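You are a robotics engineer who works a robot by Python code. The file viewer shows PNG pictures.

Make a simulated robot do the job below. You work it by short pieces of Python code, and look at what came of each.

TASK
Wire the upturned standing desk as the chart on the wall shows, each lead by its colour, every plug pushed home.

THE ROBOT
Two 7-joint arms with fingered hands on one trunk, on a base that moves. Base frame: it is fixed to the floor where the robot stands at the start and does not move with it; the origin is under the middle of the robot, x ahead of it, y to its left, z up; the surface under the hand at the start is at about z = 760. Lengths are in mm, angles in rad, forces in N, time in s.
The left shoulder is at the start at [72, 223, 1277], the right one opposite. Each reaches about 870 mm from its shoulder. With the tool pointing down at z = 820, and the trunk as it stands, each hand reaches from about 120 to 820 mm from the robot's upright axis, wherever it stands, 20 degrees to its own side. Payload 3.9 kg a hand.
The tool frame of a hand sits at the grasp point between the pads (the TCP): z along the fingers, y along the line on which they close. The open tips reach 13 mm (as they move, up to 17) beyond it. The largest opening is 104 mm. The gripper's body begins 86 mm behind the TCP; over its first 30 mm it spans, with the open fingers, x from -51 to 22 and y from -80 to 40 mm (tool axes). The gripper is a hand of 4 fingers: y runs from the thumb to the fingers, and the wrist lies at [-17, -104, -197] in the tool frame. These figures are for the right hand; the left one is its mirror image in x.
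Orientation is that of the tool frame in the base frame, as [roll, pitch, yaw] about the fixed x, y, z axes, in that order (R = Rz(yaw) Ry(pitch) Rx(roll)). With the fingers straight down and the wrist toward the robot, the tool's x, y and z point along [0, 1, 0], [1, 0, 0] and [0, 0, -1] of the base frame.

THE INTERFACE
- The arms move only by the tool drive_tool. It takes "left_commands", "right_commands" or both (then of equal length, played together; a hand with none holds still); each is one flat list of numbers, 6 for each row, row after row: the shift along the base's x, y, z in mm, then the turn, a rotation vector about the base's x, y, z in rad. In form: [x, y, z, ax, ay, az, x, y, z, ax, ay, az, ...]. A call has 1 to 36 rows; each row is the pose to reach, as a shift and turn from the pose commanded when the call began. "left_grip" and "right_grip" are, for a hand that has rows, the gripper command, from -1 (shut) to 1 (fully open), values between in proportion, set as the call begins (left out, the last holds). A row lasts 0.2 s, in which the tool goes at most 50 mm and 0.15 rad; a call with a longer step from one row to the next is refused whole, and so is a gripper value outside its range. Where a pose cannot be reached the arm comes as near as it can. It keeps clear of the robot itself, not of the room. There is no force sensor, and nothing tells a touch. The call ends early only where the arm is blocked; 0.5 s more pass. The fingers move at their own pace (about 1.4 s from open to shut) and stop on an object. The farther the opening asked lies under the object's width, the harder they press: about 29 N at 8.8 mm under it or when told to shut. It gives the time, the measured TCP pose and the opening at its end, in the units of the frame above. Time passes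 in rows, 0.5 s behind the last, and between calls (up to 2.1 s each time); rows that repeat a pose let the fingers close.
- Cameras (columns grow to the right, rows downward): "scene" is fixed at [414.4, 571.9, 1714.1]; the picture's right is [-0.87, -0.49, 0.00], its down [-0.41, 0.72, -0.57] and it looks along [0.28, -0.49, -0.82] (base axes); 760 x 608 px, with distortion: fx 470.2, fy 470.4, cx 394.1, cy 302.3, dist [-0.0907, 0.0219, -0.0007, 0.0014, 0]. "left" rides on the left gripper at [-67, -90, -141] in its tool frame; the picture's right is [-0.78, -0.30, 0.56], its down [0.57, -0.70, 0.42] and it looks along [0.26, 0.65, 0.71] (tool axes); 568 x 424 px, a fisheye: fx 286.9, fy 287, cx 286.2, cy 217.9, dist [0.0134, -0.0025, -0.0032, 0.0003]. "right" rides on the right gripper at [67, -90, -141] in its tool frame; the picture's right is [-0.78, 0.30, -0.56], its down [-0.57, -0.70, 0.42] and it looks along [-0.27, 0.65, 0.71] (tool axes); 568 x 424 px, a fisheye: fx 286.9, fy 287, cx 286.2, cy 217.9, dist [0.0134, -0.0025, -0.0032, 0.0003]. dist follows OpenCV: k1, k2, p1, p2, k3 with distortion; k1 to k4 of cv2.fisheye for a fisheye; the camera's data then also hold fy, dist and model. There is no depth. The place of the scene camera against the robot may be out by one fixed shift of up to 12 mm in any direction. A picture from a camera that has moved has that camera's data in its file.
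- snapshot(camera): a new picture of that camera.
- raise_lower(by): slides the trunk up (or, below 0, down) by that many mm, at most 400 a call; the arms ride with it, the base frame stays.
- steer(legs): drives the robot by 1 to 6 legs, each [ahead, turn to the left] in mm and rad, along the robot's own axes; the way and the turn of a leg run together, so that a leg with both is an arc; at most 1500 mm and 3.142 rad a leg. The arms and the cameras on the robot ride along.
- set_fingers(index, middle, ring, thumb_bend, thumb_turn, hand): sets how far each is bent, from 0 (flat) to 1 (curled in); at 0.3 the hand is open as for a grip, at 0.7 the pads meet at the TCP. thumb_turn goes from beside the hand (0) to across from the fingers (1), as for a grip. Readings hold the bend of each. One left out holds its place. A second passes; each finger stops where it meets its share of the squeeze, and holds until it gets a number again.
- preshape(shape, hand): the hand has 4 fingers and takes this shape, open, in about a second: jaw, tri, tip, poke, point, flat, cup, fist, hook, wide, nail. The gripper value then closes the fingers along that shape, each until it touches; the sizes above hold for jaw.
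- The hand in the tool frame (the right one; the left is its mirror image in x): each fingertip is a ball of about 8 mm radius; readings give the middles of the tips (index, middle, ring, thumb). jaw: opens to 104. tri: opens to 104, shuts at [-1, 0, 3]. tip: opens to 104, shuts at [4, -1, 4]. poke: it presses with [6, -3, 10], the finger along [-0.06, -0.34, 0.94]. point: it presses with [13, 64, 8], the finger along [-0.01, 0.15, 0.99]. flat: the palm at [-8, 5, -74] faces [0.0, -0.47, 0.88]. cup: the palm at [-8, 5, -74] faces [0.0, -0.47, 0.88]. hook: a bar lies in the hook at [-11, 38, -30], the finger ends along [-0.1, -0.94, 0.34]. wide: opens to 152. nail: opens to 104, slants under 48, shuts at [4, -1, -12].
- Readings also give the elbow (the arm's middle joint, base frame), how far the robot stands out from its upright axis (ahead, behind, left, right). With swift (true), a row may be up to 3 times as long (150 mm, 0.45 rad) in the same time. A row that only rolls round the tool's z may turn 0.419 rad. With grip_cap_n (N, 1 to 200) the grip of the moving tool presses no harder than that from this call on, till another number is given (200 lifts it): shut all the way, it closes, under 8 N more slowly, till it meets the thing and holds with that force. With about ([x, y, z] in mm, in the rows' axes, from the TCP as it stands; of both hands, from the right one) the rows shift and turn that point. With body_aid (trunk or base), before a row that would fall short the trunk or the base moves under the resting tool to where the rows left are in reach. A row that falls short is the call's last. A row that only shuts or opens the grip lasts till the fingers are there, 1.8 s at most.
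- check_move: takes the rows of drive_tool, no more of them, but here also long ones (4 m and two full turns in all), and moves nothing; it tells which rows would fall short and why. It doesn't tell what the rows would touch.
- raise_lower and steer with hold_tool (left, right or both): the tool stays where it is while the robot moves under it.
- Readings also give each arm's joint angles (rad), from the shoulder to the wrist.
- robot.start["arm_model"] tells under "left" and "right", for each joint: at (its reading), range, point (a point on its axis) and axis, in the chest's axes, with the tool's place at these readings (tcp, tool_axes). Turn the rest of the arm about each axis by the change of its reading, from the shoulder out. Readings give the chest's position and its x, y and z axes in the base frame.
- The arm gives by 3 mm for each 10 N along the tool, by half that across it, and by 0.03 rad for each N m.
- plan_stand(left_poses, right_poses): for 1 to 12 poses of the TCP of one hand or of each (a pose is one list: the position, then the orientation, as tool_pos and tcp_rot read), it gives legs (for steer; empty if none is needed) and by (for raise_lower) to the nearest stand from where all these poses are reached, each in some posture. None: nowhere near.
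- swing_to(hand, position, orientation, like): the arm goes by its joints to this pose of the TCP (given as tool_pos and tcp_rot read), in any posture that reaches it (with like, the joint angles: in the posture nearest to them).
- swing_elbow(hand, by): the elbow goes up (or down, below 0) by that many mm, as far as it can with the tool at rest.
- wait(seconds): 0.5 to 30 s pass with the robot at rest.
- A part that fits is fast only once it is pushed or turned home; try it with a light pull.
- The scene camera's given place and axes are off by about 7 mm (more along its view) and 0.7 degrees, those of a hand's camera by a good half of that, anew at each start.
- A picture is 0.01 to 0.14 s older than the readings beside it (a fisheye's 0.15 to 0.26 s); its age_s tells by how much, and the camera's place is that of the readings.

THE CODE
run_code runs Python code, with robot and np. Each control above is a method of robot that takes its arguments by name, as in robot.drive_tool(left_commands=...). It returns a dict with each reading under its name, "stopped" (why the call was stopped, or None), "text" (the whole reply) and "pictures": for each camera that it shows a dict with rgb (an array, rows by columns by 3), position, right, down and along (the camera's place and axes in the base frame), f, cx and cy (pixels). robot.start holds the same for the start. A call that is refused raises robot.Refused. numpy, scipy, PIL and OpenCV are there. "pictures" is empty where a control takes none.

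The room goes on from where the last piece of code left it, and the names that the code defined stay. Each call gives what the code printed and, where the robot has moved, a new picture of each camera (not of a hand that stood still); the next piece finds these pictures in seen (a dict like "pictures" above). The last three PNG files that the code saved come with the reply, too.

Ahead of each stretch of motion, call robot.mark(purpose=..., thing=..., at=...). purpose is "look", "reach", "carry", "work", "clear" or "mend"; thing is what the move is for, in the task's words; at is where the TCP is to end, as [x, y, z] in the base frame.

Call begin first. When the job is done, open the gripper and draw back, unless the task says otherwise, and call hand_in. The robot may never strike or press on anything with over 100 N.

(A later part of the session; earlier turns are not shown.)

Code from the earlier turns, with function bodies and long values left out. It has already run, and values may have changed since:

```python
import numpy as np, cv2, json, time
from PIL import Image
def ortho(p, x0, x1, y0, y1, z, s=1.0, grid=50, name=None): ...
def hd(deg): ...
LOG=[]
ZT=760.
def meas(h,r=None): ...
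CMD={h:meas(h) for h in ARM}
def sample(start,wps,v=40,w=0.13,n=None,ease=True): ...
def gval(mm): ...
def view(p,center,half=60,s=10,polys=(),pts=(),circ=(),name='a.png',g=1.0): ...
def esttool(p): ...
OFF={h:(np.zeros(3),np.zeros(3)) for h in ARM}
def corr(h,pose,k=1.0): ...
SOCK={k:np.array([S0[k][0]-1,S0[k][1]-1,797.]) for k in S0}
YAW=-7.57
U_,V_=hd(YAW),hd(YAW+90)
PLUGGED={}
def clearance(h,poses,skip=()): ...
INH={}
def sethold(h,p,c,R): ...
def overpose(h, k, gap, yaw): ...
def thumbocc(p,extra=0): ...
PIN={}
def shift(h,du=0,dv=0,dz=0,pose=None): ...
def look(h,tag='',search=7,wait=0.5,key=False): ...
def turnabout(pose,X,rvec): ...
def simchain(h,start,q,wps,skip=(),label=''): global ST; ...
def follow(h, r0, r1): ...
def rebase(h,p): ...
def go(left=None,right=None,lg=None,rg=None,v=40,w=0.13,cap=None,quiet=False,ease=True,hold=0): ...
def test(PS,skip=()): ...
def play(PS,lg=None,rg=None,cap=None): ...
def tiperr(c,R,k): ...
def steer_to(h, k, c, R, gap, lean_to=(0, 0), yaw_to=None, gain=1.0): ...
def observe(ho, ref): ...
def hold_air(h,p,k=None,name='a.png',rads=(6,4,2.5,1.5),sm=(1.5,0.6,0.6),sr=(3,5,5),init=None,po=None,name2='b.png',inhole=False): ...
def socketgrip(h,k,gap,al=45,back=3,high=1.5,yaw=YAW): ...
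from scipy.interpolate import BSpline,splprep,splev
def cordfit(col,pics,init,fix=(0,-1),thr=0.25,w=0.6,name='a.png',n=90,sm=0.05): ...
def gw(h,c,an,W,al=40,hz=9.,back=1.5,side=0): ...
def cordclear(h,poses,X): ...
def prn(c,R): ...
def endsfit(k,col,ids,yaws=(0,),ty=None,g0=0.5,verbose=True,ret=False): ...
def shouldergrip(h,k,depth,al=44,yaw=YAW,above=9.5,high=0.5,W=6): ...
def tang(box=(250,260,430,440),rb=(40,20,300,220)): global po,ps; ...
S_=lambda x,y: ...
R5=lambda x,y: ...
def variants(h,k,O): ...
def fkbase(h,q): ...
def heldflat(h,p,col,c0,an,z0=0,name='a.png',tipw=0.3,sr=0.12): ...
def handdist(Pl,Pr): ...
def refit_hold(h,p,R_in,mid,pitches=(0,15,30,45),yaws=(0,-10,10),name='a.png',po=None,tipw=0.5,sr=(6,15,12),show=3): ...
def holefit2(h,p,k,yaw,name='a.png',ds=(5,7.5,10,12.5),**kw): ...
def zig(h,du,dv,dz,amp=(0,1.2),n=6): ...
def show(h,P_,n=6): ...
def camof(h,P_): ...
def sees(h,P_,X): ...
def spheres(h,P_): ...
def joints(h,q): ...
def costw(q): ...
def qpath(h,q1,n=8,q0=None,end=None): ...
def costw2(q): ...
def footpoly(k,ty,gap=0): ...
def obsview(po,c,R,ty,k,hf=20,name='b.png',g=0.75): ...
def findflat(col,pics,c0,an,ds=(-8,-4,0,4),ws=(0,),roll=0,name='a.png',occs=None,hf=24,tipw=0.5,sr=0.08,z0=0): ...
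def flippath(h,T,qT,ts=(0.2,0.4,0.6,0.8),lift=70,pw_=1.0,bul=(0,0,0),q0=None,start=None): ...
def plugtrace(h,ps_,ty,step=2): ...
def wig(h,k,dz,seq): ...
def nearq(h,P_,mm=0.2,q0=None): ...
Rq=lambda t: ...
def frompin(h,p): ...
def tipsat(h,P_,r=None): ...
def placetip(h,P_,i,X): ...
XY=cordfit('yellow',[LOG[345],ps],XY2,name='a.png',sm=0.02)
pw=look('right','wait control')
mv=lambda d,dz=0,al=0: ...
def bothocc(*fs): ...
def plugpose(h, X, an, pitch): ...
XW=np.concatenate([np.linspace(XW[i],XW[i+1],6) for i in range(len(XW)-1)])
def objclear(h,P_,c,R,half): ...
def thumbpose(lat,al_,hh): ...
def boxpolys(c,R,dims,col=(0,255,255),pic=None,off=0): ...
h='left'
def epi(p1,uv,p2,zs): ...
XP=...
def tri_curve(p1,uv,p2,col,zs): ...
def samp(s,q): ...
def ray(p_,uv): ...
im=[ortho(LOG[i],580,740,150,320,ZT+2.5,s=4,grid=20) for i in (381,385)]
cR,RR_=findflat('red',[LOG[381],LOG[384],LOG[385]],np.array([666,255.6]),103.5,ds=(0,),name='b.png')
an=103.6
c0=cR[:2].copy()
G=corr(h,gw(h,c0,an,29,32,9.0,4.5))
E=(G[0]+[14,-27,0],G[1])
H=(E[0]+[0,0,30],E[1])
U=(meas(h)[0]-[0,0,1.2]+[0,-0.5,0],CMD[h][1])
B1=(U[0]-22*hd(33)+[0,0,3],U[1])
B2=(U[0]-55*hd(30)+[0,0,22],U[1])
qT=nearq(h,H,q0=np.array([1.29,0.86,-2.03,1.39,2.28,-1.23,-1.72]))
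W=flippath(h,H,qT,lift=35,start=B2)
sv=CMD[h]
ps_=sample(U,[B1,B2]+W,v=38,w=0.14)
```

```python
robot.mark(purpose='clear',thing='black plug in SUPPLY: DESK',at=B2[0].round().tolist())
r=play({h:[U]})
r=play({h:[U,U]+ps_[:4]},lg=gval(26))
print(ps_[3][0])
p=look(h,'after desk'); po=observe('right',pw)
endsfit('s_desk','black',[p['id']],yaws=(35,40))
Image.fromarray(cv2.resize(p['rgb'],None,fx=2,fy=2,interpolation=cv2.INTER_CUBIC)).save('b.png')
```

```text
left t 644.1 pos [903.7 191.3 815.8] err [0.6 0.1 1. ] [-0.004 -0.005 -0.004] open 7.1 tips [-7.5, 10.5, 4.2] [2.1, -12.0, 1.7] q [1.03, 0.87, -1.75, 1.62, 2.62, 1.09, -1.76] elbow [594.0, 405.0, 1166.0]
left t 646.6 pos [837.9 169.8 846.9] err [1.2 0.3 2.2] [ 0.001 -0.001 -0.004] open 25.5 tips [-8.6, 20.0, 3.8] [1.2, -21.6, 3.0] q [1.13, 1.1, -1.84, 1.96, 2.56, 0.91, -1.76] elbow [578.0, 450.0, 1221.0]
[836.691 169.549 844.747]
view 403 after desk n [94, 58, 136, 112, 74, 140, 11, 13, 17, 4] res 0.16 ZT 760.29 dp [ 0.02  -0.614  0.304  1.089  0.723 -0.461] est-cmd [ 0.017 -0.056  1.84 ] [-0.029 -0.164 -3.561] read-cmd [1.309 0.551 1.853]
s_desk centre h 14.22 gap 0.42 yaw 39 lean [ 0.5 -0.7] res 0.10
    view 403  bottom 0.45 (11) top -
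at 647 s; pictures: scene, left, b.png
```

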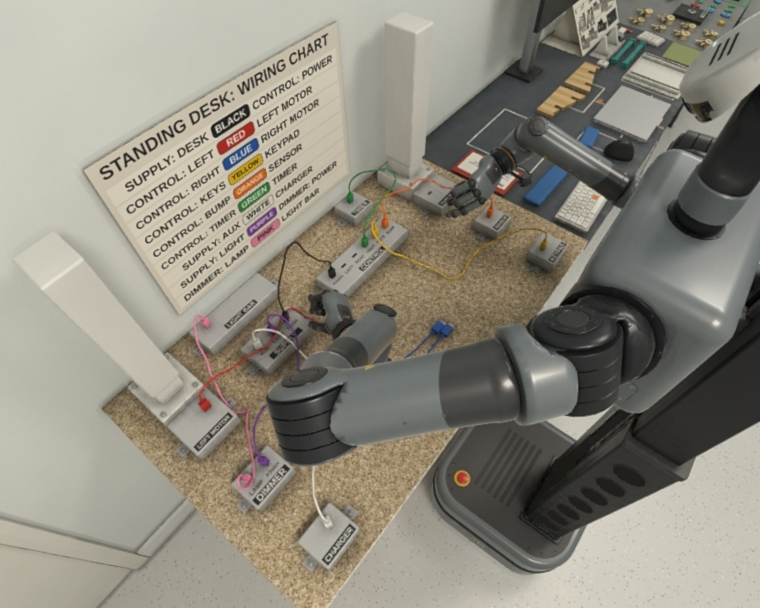

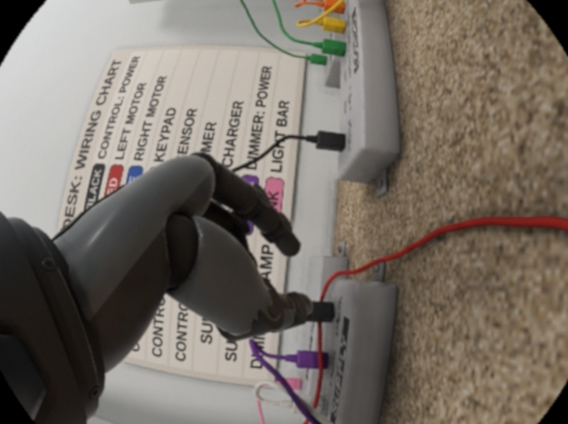

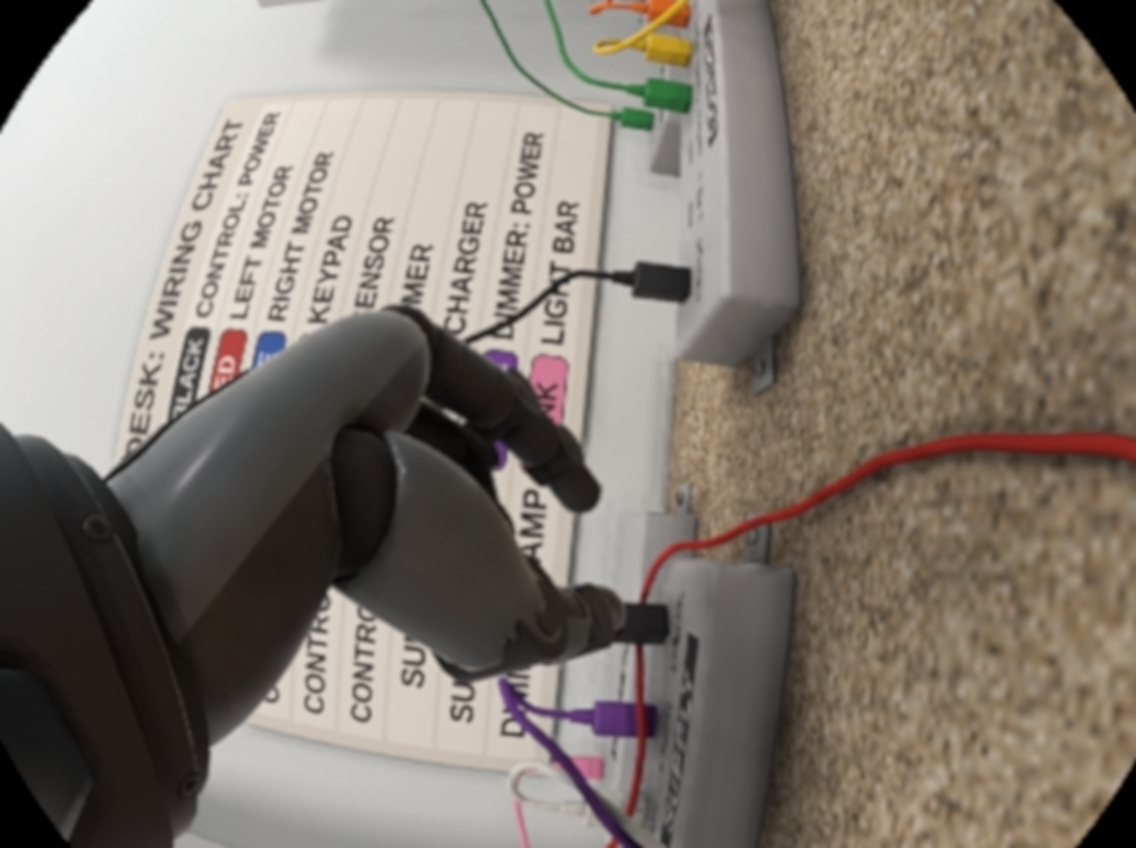

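```python
robot.mark(purpose='reach',thing='red lead, loose plug',at=G[0].round().tolist())
r=play({h:ps_[4:]},lg=gval(29))
p=look(h,'red hover')
cR,RR_=findflat('red',[p],np.array([666,255.6]),103.5,ds=(-3,0,3),occs=[thumbocc(p)],name='b.png')
t,Rt=esttool(p); T=t+np.array(p['r'][h+'_fingertips'])@Rt.T; print((T-[0,0,ZT]).round(1))
ortho(p,580,740,150,320,ZT+2.5,s=4,grid=20,name='a.png');
```

```text
left t 651.2 pos [682.3 219.6 800.9] err [0.6 1.8 2.6] [ 0.001 -0.004  0.006] open 27.9 tips [-8.5, 21.4, 4.4] [1.1, -24.0, 3.3] q [1.5, 0.49, -2.53, 1.09, -0.45, 1.3, 0.98] elbow [646.0, 279.0, 1240.0]
view 405 red hover n [62, 25, 25, 71, 27, 87] res 0.20 ZT 760.29 dp [ 0.163 -0.196 -0.173 -0.265 -0.506  0.023] est-cmd [0.444 1.277 1.309] [-1.763 -3.717  4.912] read-cmd [0.504 1.969 2.156]
[665.9 255.7   7.1] yaw 106.0 pitch 1.0 roll -3.5
    res 0.21 [77]
[665.9 255.7   7. ] yaw 106.0 pitch 0.8 roll -3.5
    res 0.23 [79]
[665.8 257.1   6.9] yaw 101.1 pitch 2.5 roll -0.1
    res 0.45 [76]
[[658.7 219.   38.3]
 [695.  189.1  73.3]
 [707.9 171.8  70.4]
 [703.9 229.8  38. ]]
at 652 s; pictures: scene, left, b.png, a.png
```

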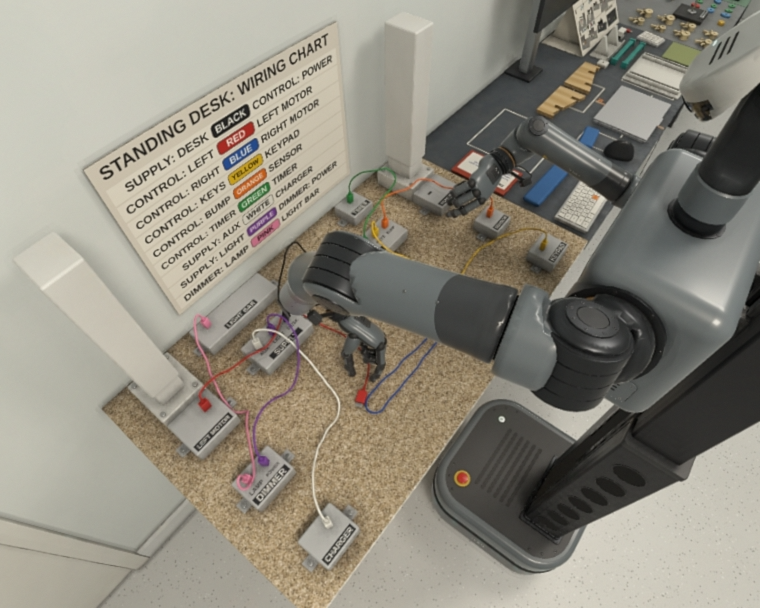

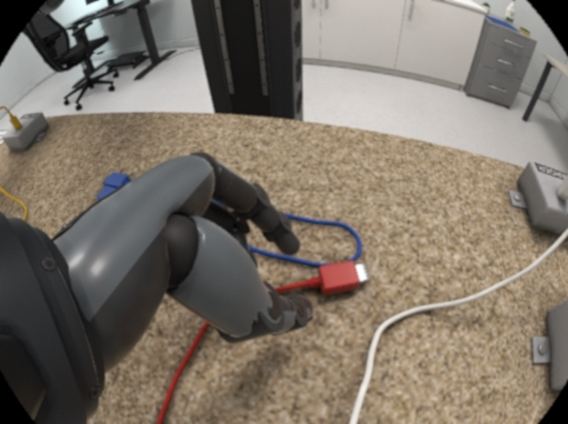

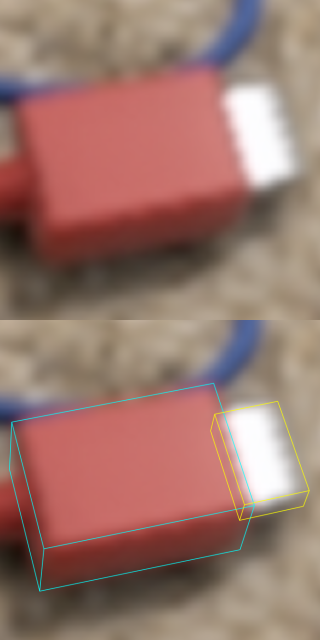

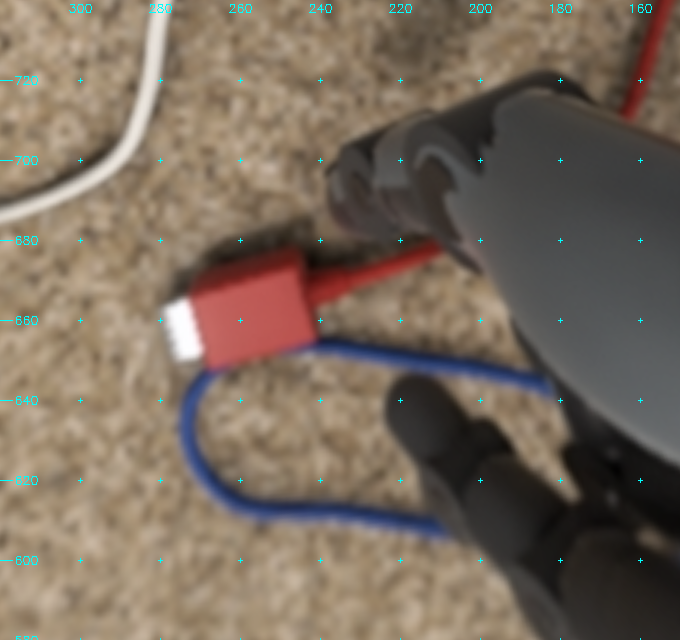

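```python
cR=np.array([666.0,255.6,ZT+6.5]); an=104
G=corr(h,gw(h,cR[:2],an,29,32,8.8,4.5))
E=(G[0]+[16.5,-27,0],G[1]); M=(G[0]+[4,-13,0],G[1])
ps_=[(E[0]+[0,0,16],E[1]),(E[0]+[0,0,4],E[1]),E]+sample(E,[M,G],v=10)
print(tipsat(h,E).round(1)[[0,3]]+OFF[h][0],tipsat(h,G).round(1)[[0,3]]+OFF[h][0])
if test({h:ps_}):
    r=play({h:ps_})
    p=look(h,'red down')
    cR,RR_=findflat('red',[p],cR[:2],104,ds=(0,),occs=[thumbocc(p)],name=None)
    t,Rt=esttool(p); T=t+np.array(p['r'][h+'_fingertips'])@Rt.T
    print('tips in plug',((T[0]-cR)@RR_).round(1),((T[3]-cR)@RR_).round(1),'h',(T[[0,3],2]-ZT).round(1))
    view(p,np.array([295,270]),60,7,name='a.png',g=0.8);
```

```text
[[660.744 218.877 769.009]
 [705.944 229.477 768.409]] [[644.244 245.877 769.009]
 [689.444 256.477 768.409]]
left
 clear: [('ringPIP', (10.0, 'desk', 2)), ('idxDIP', (11.4, 'desk', 7)), ('midPIP', (17.6, 'desk', 2)), ('thumbIP', (20.2, 'desk', 2)), ('idxPIP', (27.5, 'desk', 7))]
 ik: maxerr 0.0 0.000 minmargin 0.19 qend [ 1.128  0.683 -1.897  1.005 -1.093  1.493  1.146] elbow [ 615.  350. 1163.]
  8 rows; every row is in reach
left t 653.8 pos [667.6 245.9 771.4] err [0.4 1.3 2.8] [0.    0.006 0.003] open 30.4 tips [-8.5, 21.4, 4.4] [0.4, -22.3, 2.4] q [1.3, 0.61, -2.26, 1.03, -0.77, 1.36, 1.05] elbow [631.0, 322.0, 1198.0]
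view 406 red down n [58, 23, 69, 23, 21, 92] res 0.21 ZT 760.29 dp [ 0.941  0.666 -0.057 -1.289  0.56   0.702] est-cmd [-0.068  0.495  3.266] [-0.765  4.035  2.505] read-cmd [0.007 0.638 3.16 ]
[665.8 256.8   7.6] yaw 103.5 pitch 2.9 roll -3.5
    res 0.13 [83]
tips in plug [ -5.8 -24.9  -6.1] [-5.2 20.5 -2.4] h [11.9 11. ]
at 654 s; pictures: scene, left, a.png
```

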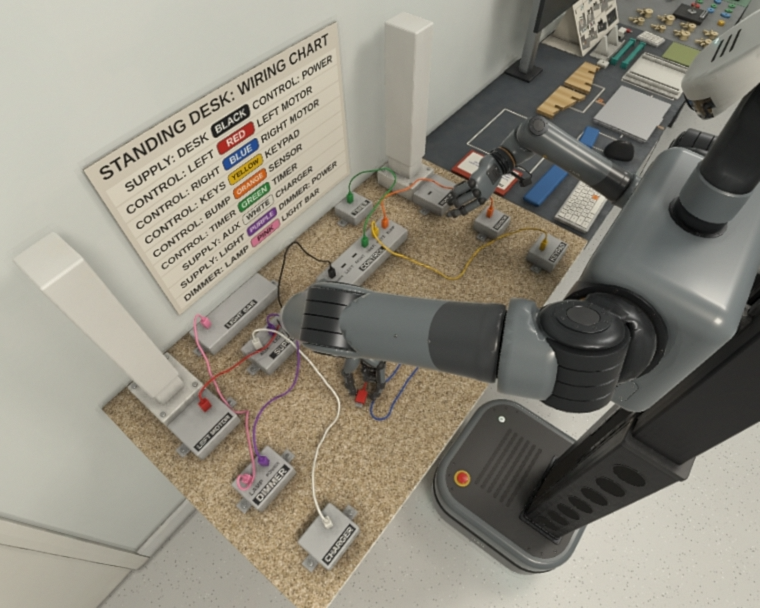

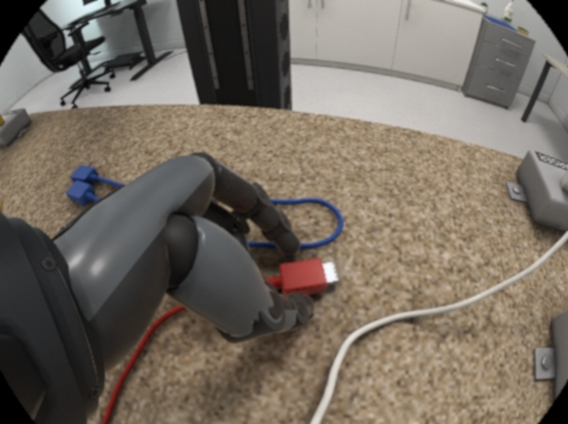

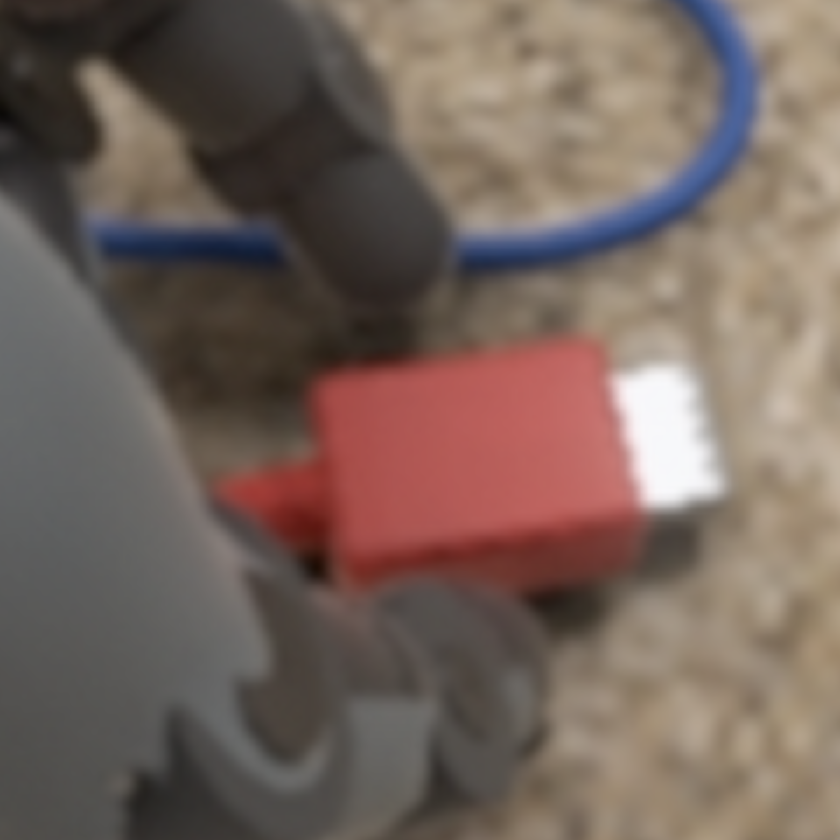

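```python
G2=corr(h,gw(h,cR[:2],an,19,32,8.8,4.0)); G2=(np.r_[G2[0][:2],CMD[h][0][2]]+1.0*hd(an-90),G2[1])
Xt=tipsat(h,G2)[3]; G2=turnabout(G2,Xt,-np.radians(3)*hd(an))
print(tipsat(h,G2)[[0,3]].round(1),tipsat(h,CMD[h])[[0,3]].round(1))
assert tipsat(h,G2)[0][2]<tipsat(h,CMD[h])[0][2]
r=go(left=[G2],lg=-1,cap=16,hold=1)
p=look(h,'red held'); cR,RR_=heldflat(h,p,'red',cR,an)
```

```text
[[644.4 245.9 765.6]
 [687.5 259.7 768.8]] [[642.8 244.6 768.8]
 [686.8 255.8 768.1]]
left t 655.2 pos [667.8 247.2 772.6] err [-0.9 -0.1  5.1] [-0.003  0.011 -0.002] open 13.4 tips [-7.7, 17.0, 5.6] [0.0, -15.4, 2.9] q [1.29, 0.68, -2.2, 1.1, -0.84, 1.29, 1.16] elbow [628.0, 339.0, 1205.0]
view 407 red held n [56, 28, 20, 23, 67, 96] res 0.19 ZT 760.29 dp [ 1.102  0.531  0.01  -5.952  2.13  -0.967] est-cmd [-0.856  0.642  4.022] [-2.958  6.663  0.802] read-cmd [-0.767  0.479  3.377]
[664.1 256.1   7.5] yaw 102.8 pitch 2.0 roll -2.8
0.16690894097180314 [47]
in hand [-5.737  0.108  7.866] tips in plug frame [ -4.041 -14.614  -3.052] [-5.148 14.898 -3.459]
pinch in plug frame [-4.594  0.142 -3.256]
at 656 s; pictures: scene, left, a.png
```

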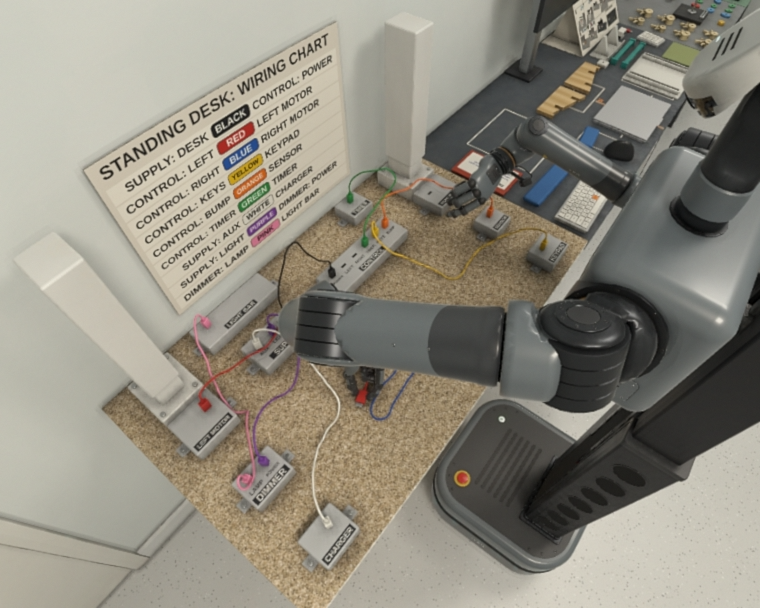

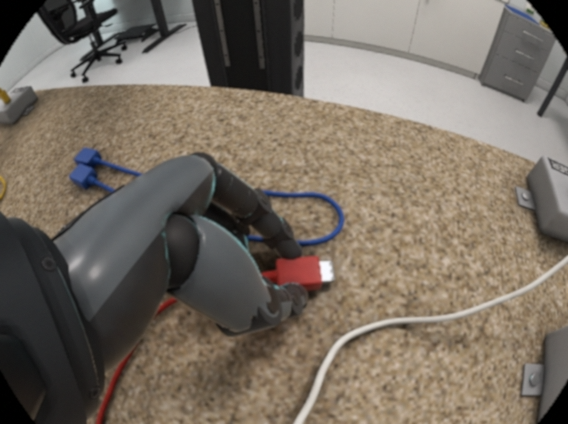

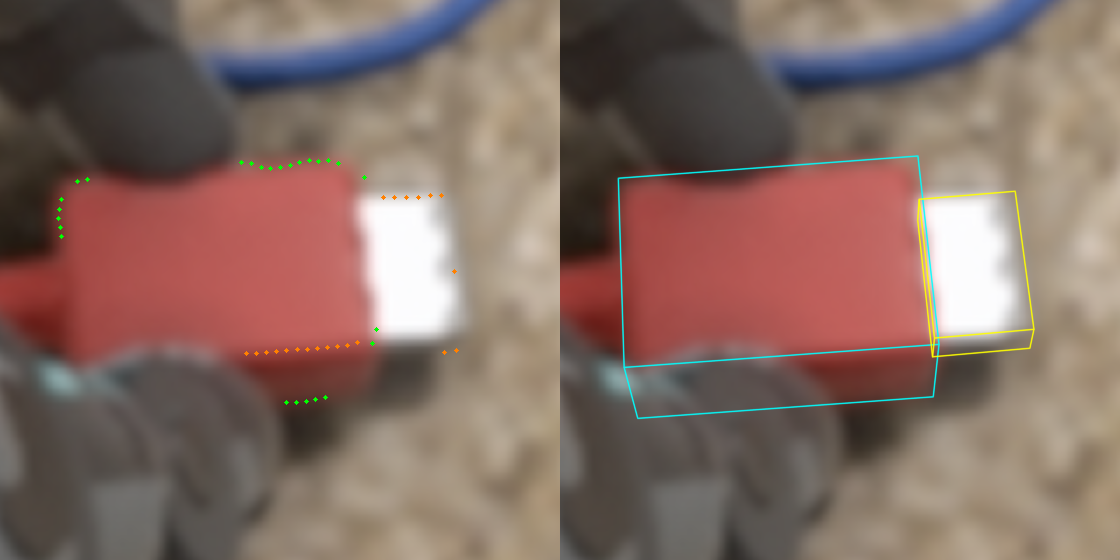

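```python
k='c_left'
XK=cordfit('black',[LOG[403],LOG[404],LOG[378]][:0]+[LOG[403]],np.array([[888,33,64],[888,33,110],[880,70,170],[870,130,220],[900,185,180],[909,191,110],[909,191,64]])+[0,0,ZT],name=None) if False else None
XK=BSpline(np.r_[[0]*3,np.linspace(0,1,5),[1]*3],np.array([[888,33,64],[888,33,110],[880,70,160],[870,130,220],[900,185,180],[909,191,110],[909,191,64]])+[0,0,ZT],3)(np.linspace(0,1,80))
OFF[h]=(np.array([0,1.0,1.8]),OFF[h][1]*0)
T=corr(h,overpose(h,k,9,YAW-2))
q0=np.array(ST['left_joint angles']); qT=nearq(h,T); print(q0.round(2),qT.round(2))
A=(CMD[h][0]+[0,0,26],CMD[h][1]); Pre=(T[0]-28*U_+[0,0,16],T[1])
W=flippath(h,Pre,qT,lift=45,bul=(-20,-10,0),start=A)
ps_=sample(CMD[h],[A]+W+[T],v=35,w=0.14)
ok=test({h:ps_}); cordclear(h,ps_[2:],XK); cordclear(h,ps_[2:],XY); plugtrace(h,ps_,'flat')
print(min(handdist(x,CMD['right']) for x in ps_))
```

```text
[ 1.29  0.67 -2.2   1.1  -0.85  1.28  1.17] [ 0.23  0.19 -0.47  1.17 -1.22  0.3   0.4 ]
left
 clear: [('thumbIP', (11.9, 'plug c_power', 19)), ('idxDIP', (27.7, 'desk', 0)), ('ringPIP', (27.9, 'desk', 0)), ('midPIP', (34.8, 'desk', 0)), ('thumbbase', (40.3, 'control', 19))]
 ik: maxerr 0.0 0.000 minmargin 0.46 qend [ 0.303  0.353 -0.754  1.267 -0.508  0.096 -0.049] elbow [456. 332. 995.]
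  20 rows; every row is in reach
 cord clearance [('thumb', (13, 17)), ('thumbIP', (16, 17)), ('palm', (47, 17)), ('wrist', (50, 0)), ('thumbbase', (54, 17))]
 cord clearance [('idxPIP', (87, 17)), ('idxDIP', (92, 17)), ('idx', (97, 17)), ('midPIP', (107, 17)), ('ringPIP', (120, 17))]
[660. 277.  24.] axis [-0.22  0.98  0.03] d [ 0.05  0.04 -1.  ] box 24
[675. 244.  45.] axis [-0.18  0.96 -0.22] d [ 0.08 -0.21 -0.97] box 45
[690. 209.  58.] axis [-0.15  0.87 -0.47] d [ 0.12 -0.46 -0.88] box 58
[708. 172.  67.] axis [-0.15  0.72 -0.68] d [ 0.2  -0.65 -0.73] box 67
[728. 135.  74.] axis [-0.14  0.53 -0.84] d [ 0.32 -0.77 -0.54] box 74
[751.  98.  79.] axis [-0.13  0.32 -0.94] d [ 0.48 -0.81 -0.34] box 79
[778.  65.  78.] axis [-0.1   0.17 -0.98] d [ 0.66 -0.73 -0.19] box 69
[806.  34.  75.] axis [-0.05  0.04 -1.  ] d [ 0.82 -0.57 -0.07] box 45
[835.  10.  65.] axis [-0.02  0.01 -1.  ] d [ 0.94 -0.34 -0.03] box 29
[871.  -8.  50.] axis [-0.  0. -1.] d [ 0.99 -0.17 -0.  ] box 14
177.83192853822496
at 656 s; pictures: scene
```

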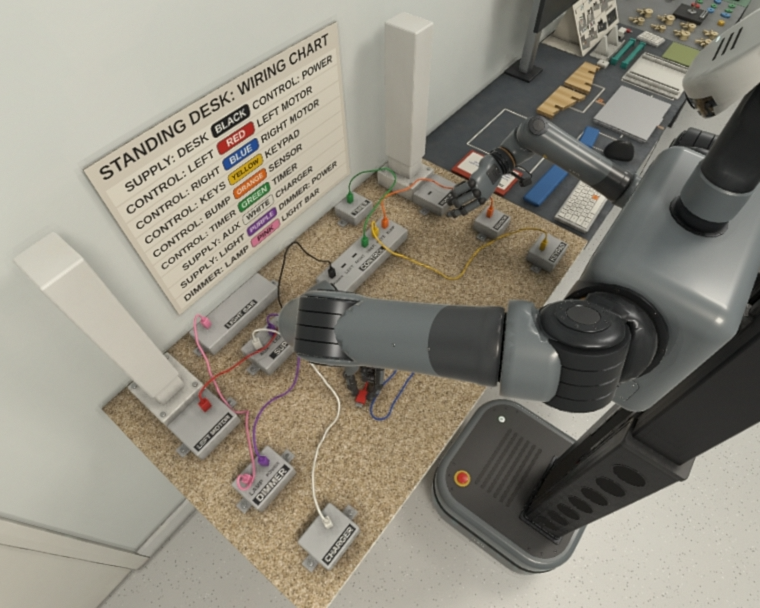

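```python
robot.mark(purpose='carry',thing='red lead to CONTROL: LEFT',at=T[0].round().tolist())
r0=p['r']; r=play({h:ps_})
p=look(h,'over left'); po=observe('right',pw)
INH[h]=follow(h,r0,p['r']); rebase(h,p)
cR,RR_=refit_hold(h,p,PIN[h]['R'],PIN[h]['mid'],pitches=(0,-12,12,25),yaws=(0,-6,6),po=po,show=2)
print(tiperr(cR,RR_,k))
view(po,SOCK[k]+[0,0,40],60,8,name='c.png',g=0.8);
```

```text
left t 660.3 pos [879.4  -5.4 835.4] err [0.5 1.7 0.7] [ 0.001  0.    -0.001] open 17.9 tips [-7.9, 14.9, 3.9] [-1.5, -15.1, 2.3] q [0.31, 0.38, -0.8, 1.33, -0.22, 0.04, -0.3] elbow [458.0, 338.0, 1001.0]
view 408 over left n [51, 39, 54, 30, 51, 49] res 0.11 ZT 760.29 dp [-0.556 -0.232 -0.078 -0.183 -0.504  0.183] est-cmd [-0.496  1.028  1.111] [ 0.729  0.125 -0.201] read-cmd [0.45  1.314 0.69 ]
pinch in plug frame [-4.594  0.142 -3.256]
25 -6 turn [ 0.3 -0.5 -0.7] pinch [-4.2  1.1 -5.5] res 0.16 [62, 15]
0 0 turn [ 1.  -0.8 -0.8] pinch [-4.2  1.1 -5.4] res 0.15 [61, 15]
-12 6 turn [ 1.2 -1.1 -0.9] pinch [-4.3  1.  -5.4] res 0.16 [61, 15]
-12 0 turn [ 1.  -1.1 -0.9] pinch [-4.3  1.  -5.4] res 0.16 [61, 15]
0 6 turn [ 0.2 -0.8 -0.8] pinch [-4.2  1.1 -5.4] res 0.16 [62, 15]
(array([ 1.58 , -3.233,  7.595]), array([ 0.444, -5.965]), np.float64(-0.8781919546594921))
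at 661 s; pictures: scene, left, a.png, c.png
```

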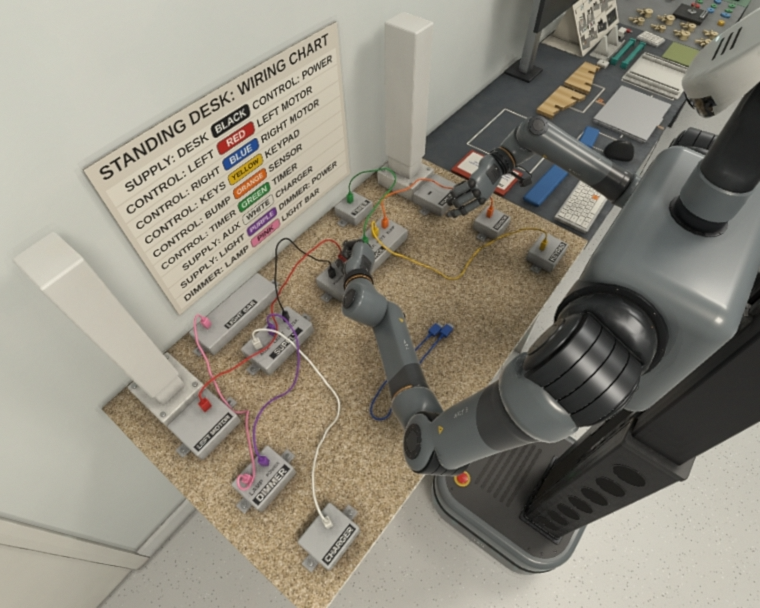

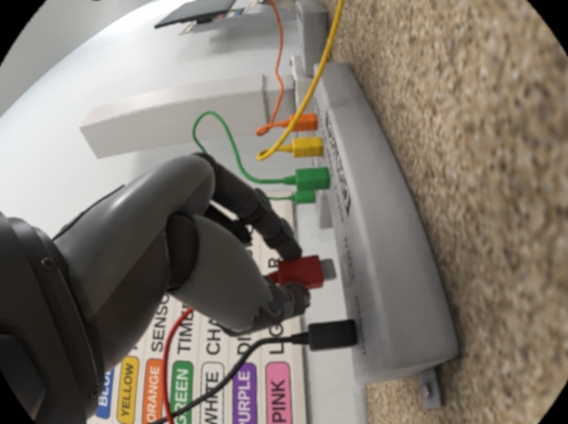

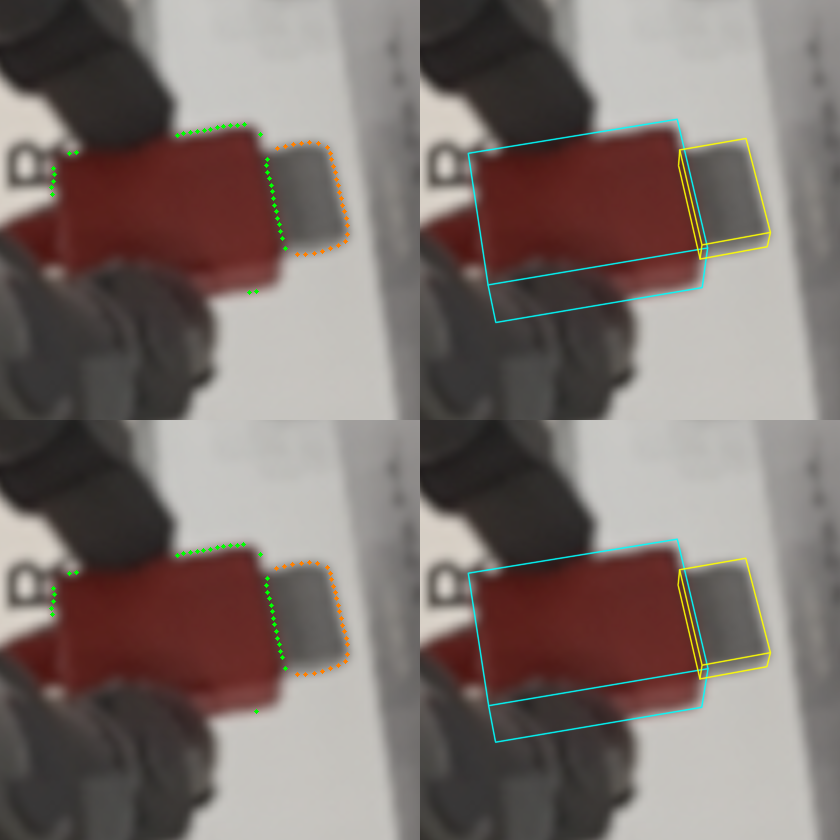

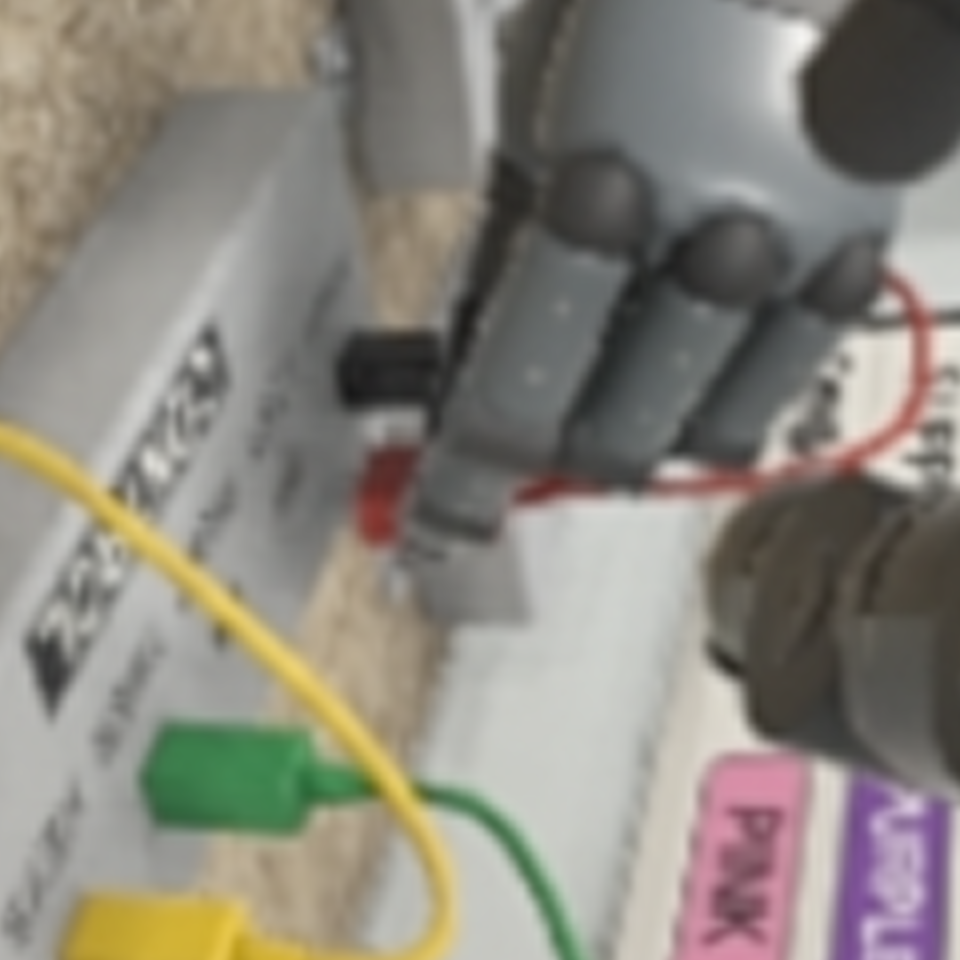

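```python
sethold(h,p,cR,RR_); rebase(h,p)
cR,RR_=hold_air(h,p,k,po=po,rads=(3,2.5,1.5),sm=(1.5,0.6,1.0),name=None)
rebase(h,p)
S=steer_to(h,k,cR,RR_,2.5,(0,0),-2.0)
clearance(h,[shift(h,0,0,-13,S)])
ps_=sample(CMD[h],[S],v=6,w=0.05)
r0=p['r']; r=play({h:ps_})
p=look(h,'near left'); po=observe('right',pw)
INH[h]=follow(h,r0,p['r']); rebase(h,p)
cR,RR_=hold_air(h,p,k,po=po,rads=(3,2.5,1.5),sm=(1.5,0.6,1.0))
```

```text
in hand [-5.69   0.813  9.991] tips in plug frame [ -3.463 -14.188  -5.208] [-4.967 16.486 -5.785]
pinch in plug frame [-4.215  1.149 -5.496]
 own res 0.11 [61] turn in hand [-0.7  1.2  0.6] slip [ 0.11  0.18 -0.18] sd tip [0.1  0.28 0.55] sd rot [1.9 1.1 0.6]
    tip-socket: u 1.23 v -3.05 up 7.56 gap under body 16.56 lean u -0.7 v -5.3 deg yaw-desk -0.3
 two res 0.12 [62, 15] turn in hand [-0.7  0.8  0.5] slip [ 0.04  0.28 -0.37] sd tip [0.06 0.17 0.32] sd rot [1.7 1.1 0.6]
    tip-socket: u 1.58 v -3.22 up 7.54 gap under body 16.54 lean u -0.4 v -5.5 deg yaw-desk -0.3
pinch in plug frame [-4.177  1.424 -5.869]
 clear: [('thumbIP', (9.8, 'plug c_power', 0)), ('idxDIP', (14.7, 'control', 0)), ('idxPIP', (25.2, 'control', 0)), ('thumbbase', (27.8, 'control', 0)), ('cam', (36.3, 'desk', 0))]
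 ik: maxerr 0.0 0.000 minmargin 0.79 qend [ 0.337  0.387 -0.846  1.282 -0.243  0.026 -0.328] elbow [ 466.  337. 1002.]
left t 661.9 pos [877.2  -5.8 830.9] err [-0.1  0.8  0.9] [-0.004  0.005 -0.002] open 18.5 tips [-7.9, 14.9, 3.9] [-1.5, -15.1, 2.3] q [0.35, 0.43, -0.87, 1.35, -0.23, -0.01, -0.29] elbow [474.0, 350.0, 1005.0]
view 410 near left n [57, 48, 64, 38, 59, 57] res 0.12 ZT 760.29 dp [-0.086  0.45   0.184  1.408 -0.01  -0.594] est-cmd [-1.009  1.364  1.401] [-2.719  5.176 -2.093] read-cmd [0.015 0.979 0.703]
pinch in plug frame [-4.177  1.424 -5.869]
 own res 0.15 [63] turn in hand [-2.   2.1  0.8] slip [ 0.11 -0.37  0.98] sd tip [0.08 0.29 0.56] sd rot [1.9 1.2 0.6]
    tip-socket: u -2.60 v 1.08 up 2.71 gap under body 11.71 lean u -2.3 v 0.6 deg yaw-desk -0.0
 two res 0.25 [63, 13] turn in hand [-1.6  0.8  0.1] slip [-0.05 -0.05  0.36] sd tip [0.07 0.24 0.44] sd rot [1.9 1.2 0.7]
    tip-socket: u -1.38 v 0.42 up 2.65 gap under body 11.65 lean u -1.0 v -0.1 deg yaw-desk -0.5
at 662 s; pictures: scene, left, a.png
```

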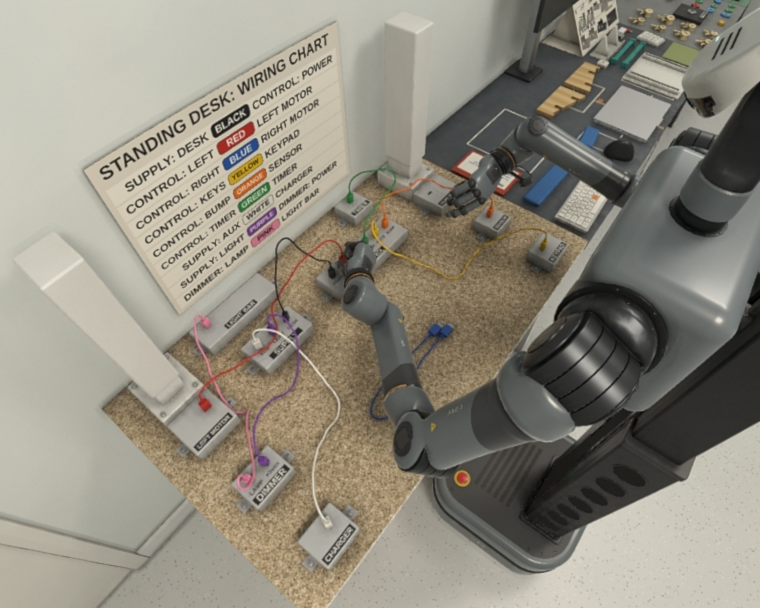

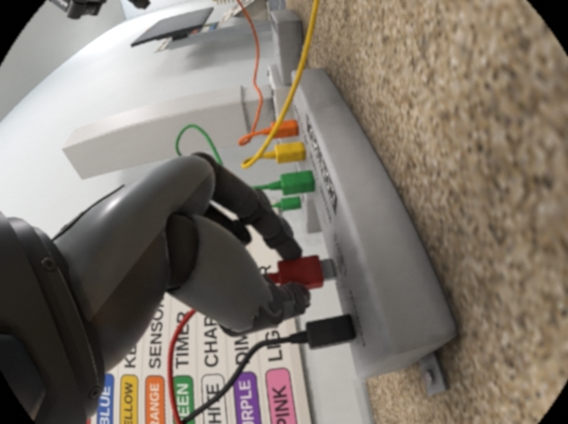

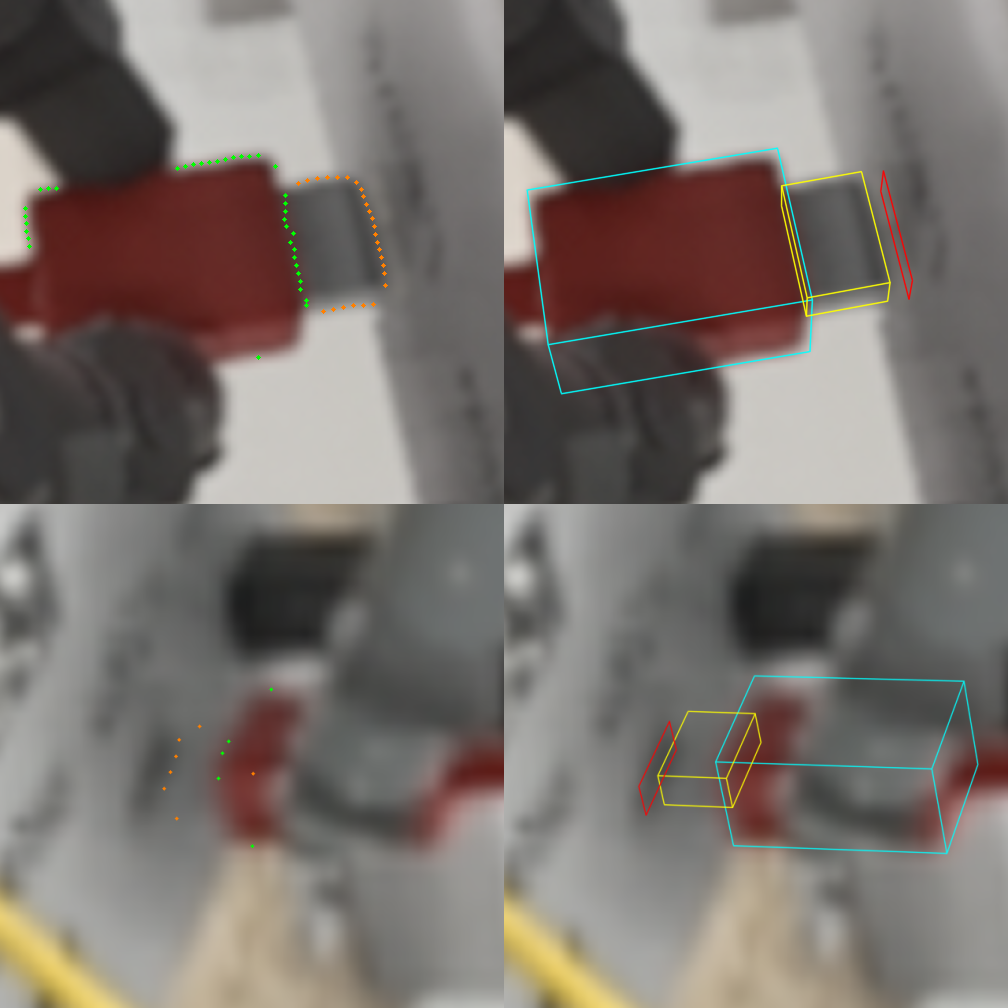

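```python
rebase(h,p)
S1=shift(h,1.2,-0.3,-1.2); S2=shift(h,1.2,-0.3,-3.8); S3=shift(h,1.2,0,-6.4)
robot.mark(purpose='work',thing='push red plug into CONTROL: LEFT',at=(S3[0]-[0,0,5]).round().tolist())
r0=p['r']; r=play({h:[S1,S1,S2,S3]})
p=look(h,'red enter'); po=observe('right',pw)
INH[h]=follow(h,r0,p['r']); rebase(h,p)
cR,RR_=hold_air(h,p,k,po=po,rads=(3,2.5,1.5),sm=(1.5,0.6,1.0))
```

```text
pinch in plug frame [-4.231  1.37  -5.513]
left t 663.7 pos [877.8  -6.6 826.9] err [-0.7  0.1  3.3] [-0.004  0.001 -0.002] open 16.6 tips [-7.9, 14.9, 3.9] [-0.4, -14.4, 2.0] q [0.35, 0.42, -0.86, 1.32, -0.23, 0.0, -0.3] elbow [469.0, 346.0, 1008.0]
view 412 red enter n [54, 45, 64, 34, 54, 56] res 0.12 ZT 760.29 dp [ 0.247  0.369  0.516  0.133  0.151 -0.82 ] est-cmd [-0.785  0.83   3.177] [-4.209  4.001 -2.641] read-cmd [-1.574  0.337  2.903]
pinch in plug frame [-4.231  1.37  -5.513]
 own res 0.14 [41] turn in hand [-1.7 -4.2 -1.5] slip [0.02 0.38 0.15] sd tip [0.17 0.6  1.25] sd rot [2.3 2.5 1.2]
    tip-socket: u 2.70 v 1.12 up -0.00 gap under body 9.00 lean u 3.4 v 4.1 deg yaw-desk -1.8
 two res 0.13 [41, 6] turn in hand [-1.5 -4.7 -1.7] slip [0.01 0.38 0.19] sd tip [0.12 0.28 0.53] sd rot [2.3 1.2 0.6]
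    tip-socket: u 2.92 v 1.02 up 0.05 gap under body 9.05 lean u 3.9 v 3.9 deg yaw-desk -2.0
at 664 s; pictures: scene, left, a.png
```

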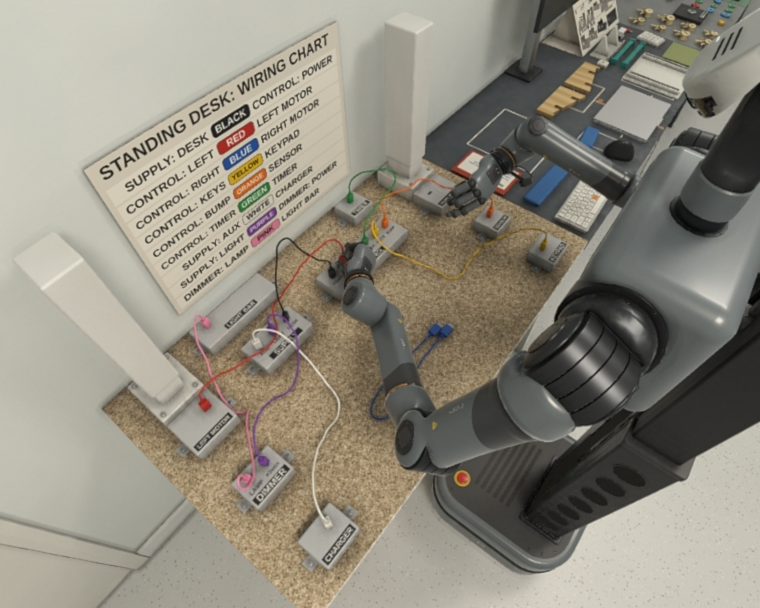

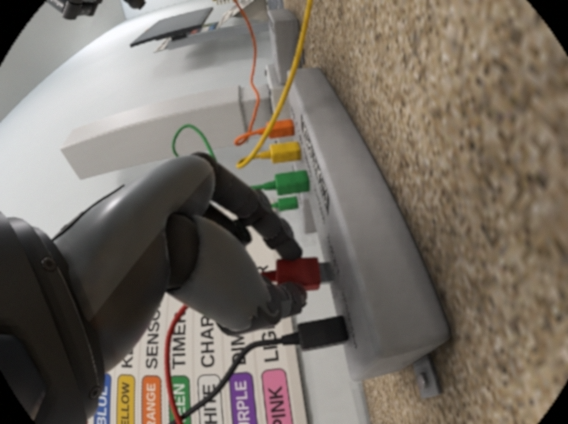

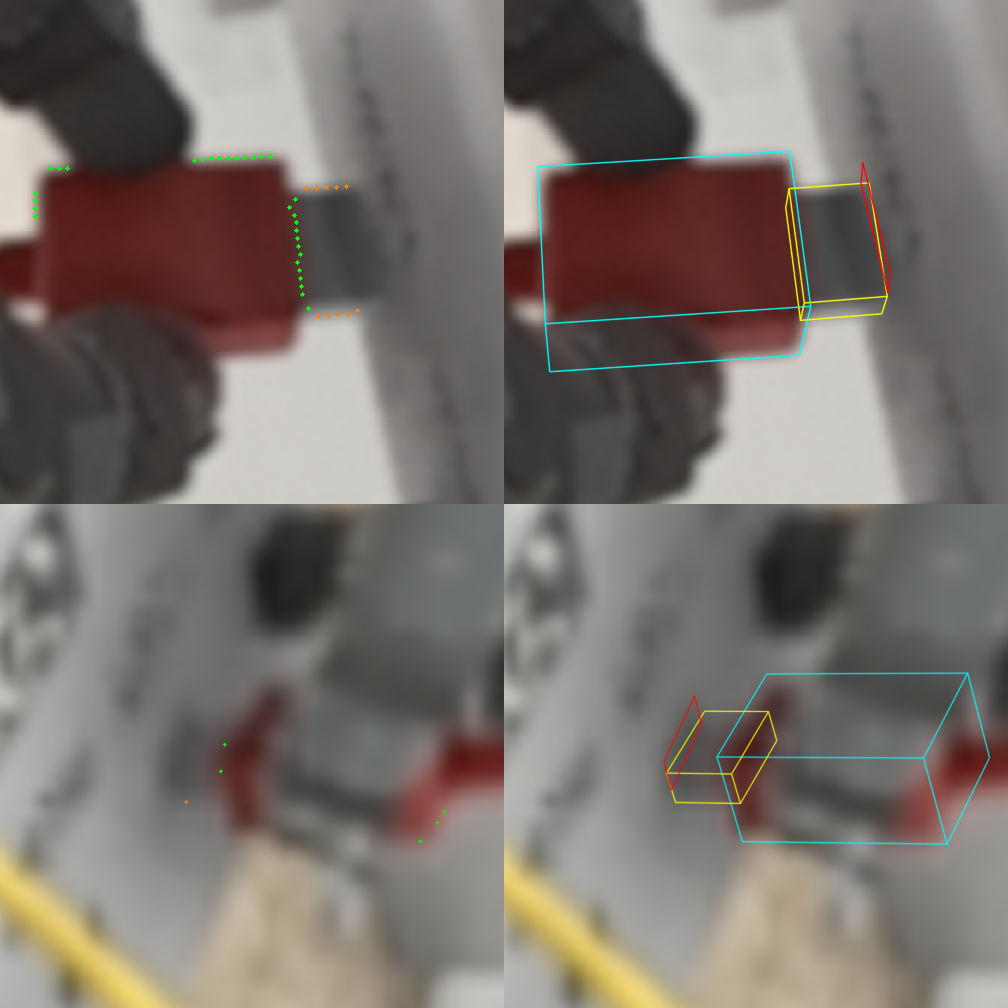

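```python
robot.mark(purpose='mend',thing='red plug over CONTROL: LEFT',at=(CMD[h][0]+[0,0,4]).round().tolist())
rebase(h,p)
S1=shift(h,-0.3,0,3.0); S2=shift(h,-1.8,0,4.0)
r0=p['r']; r=play({h:[S1,S2]})
p=look(h,'red lifted'); po=observe('right',pw)
INH[h]=follow(h,r0,p['r']); rebase(h,p)
cR,RR_=hold_air(h,p,k,po=po,rads=(3,2.5,1.5),sm=(1.5,0.6,1.0))
```

```text
pinch in plug frame [-4.221  1.745 -5.325]
left t 665.2 pos [875.1  -4.7 828.5] err [-1.6  1.8  0.9] [-0.003  0.006 -0.002] open 17.0 tips [-7.9, 14.9, 3.9] [-1.0, -15.4, 3.3] q [0.35, 0.43, -0.87, 1.34, -0.23, -0.01, -0.29] elbow [472.0, 348.0, 1010.0]
view 414 red lifted n [54, 46, 56, 38, 57, 56] res 0.12 ZT 760.29 dp [ 0.225  0.051 -0.198  0.077  0.077 -1.167] est-cmd [-0.567  1.334  1.6  ] [-2.625  5.782 -1.419] read-cmd [-1.39   1.8    1.003]
pinch in plug frame [-4.221  1.745 -5.325]
 own res 0.12 [49] turn in hand [0.9 0.5 0.7] slip [0.08 0.02 0.04] sd tip [0.12 0.46 0.87] sd rot [2.2 1.2 0.7]
    tip-socket: u 0.60 v -0.50 up 0.92 gap under body 9.92 lean u 3.0 v -1.4 deg yaw-desk -1.8
 two res 0.13 [48, 6] turn in hand [1.3 1.  1.1] slip [ 0.2   0.05 -0.06] sd tip [0.1  0.21 0.4 ] sd rot [2.  0.9 0.5]
    tip-socket: u 0.44 v -0.40 up 0.97 gap under body 9.97 lean u 2.4 v -1.0 deg yaw-desk -2.2
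at 666 s; pictures: scene, left, a.png
```

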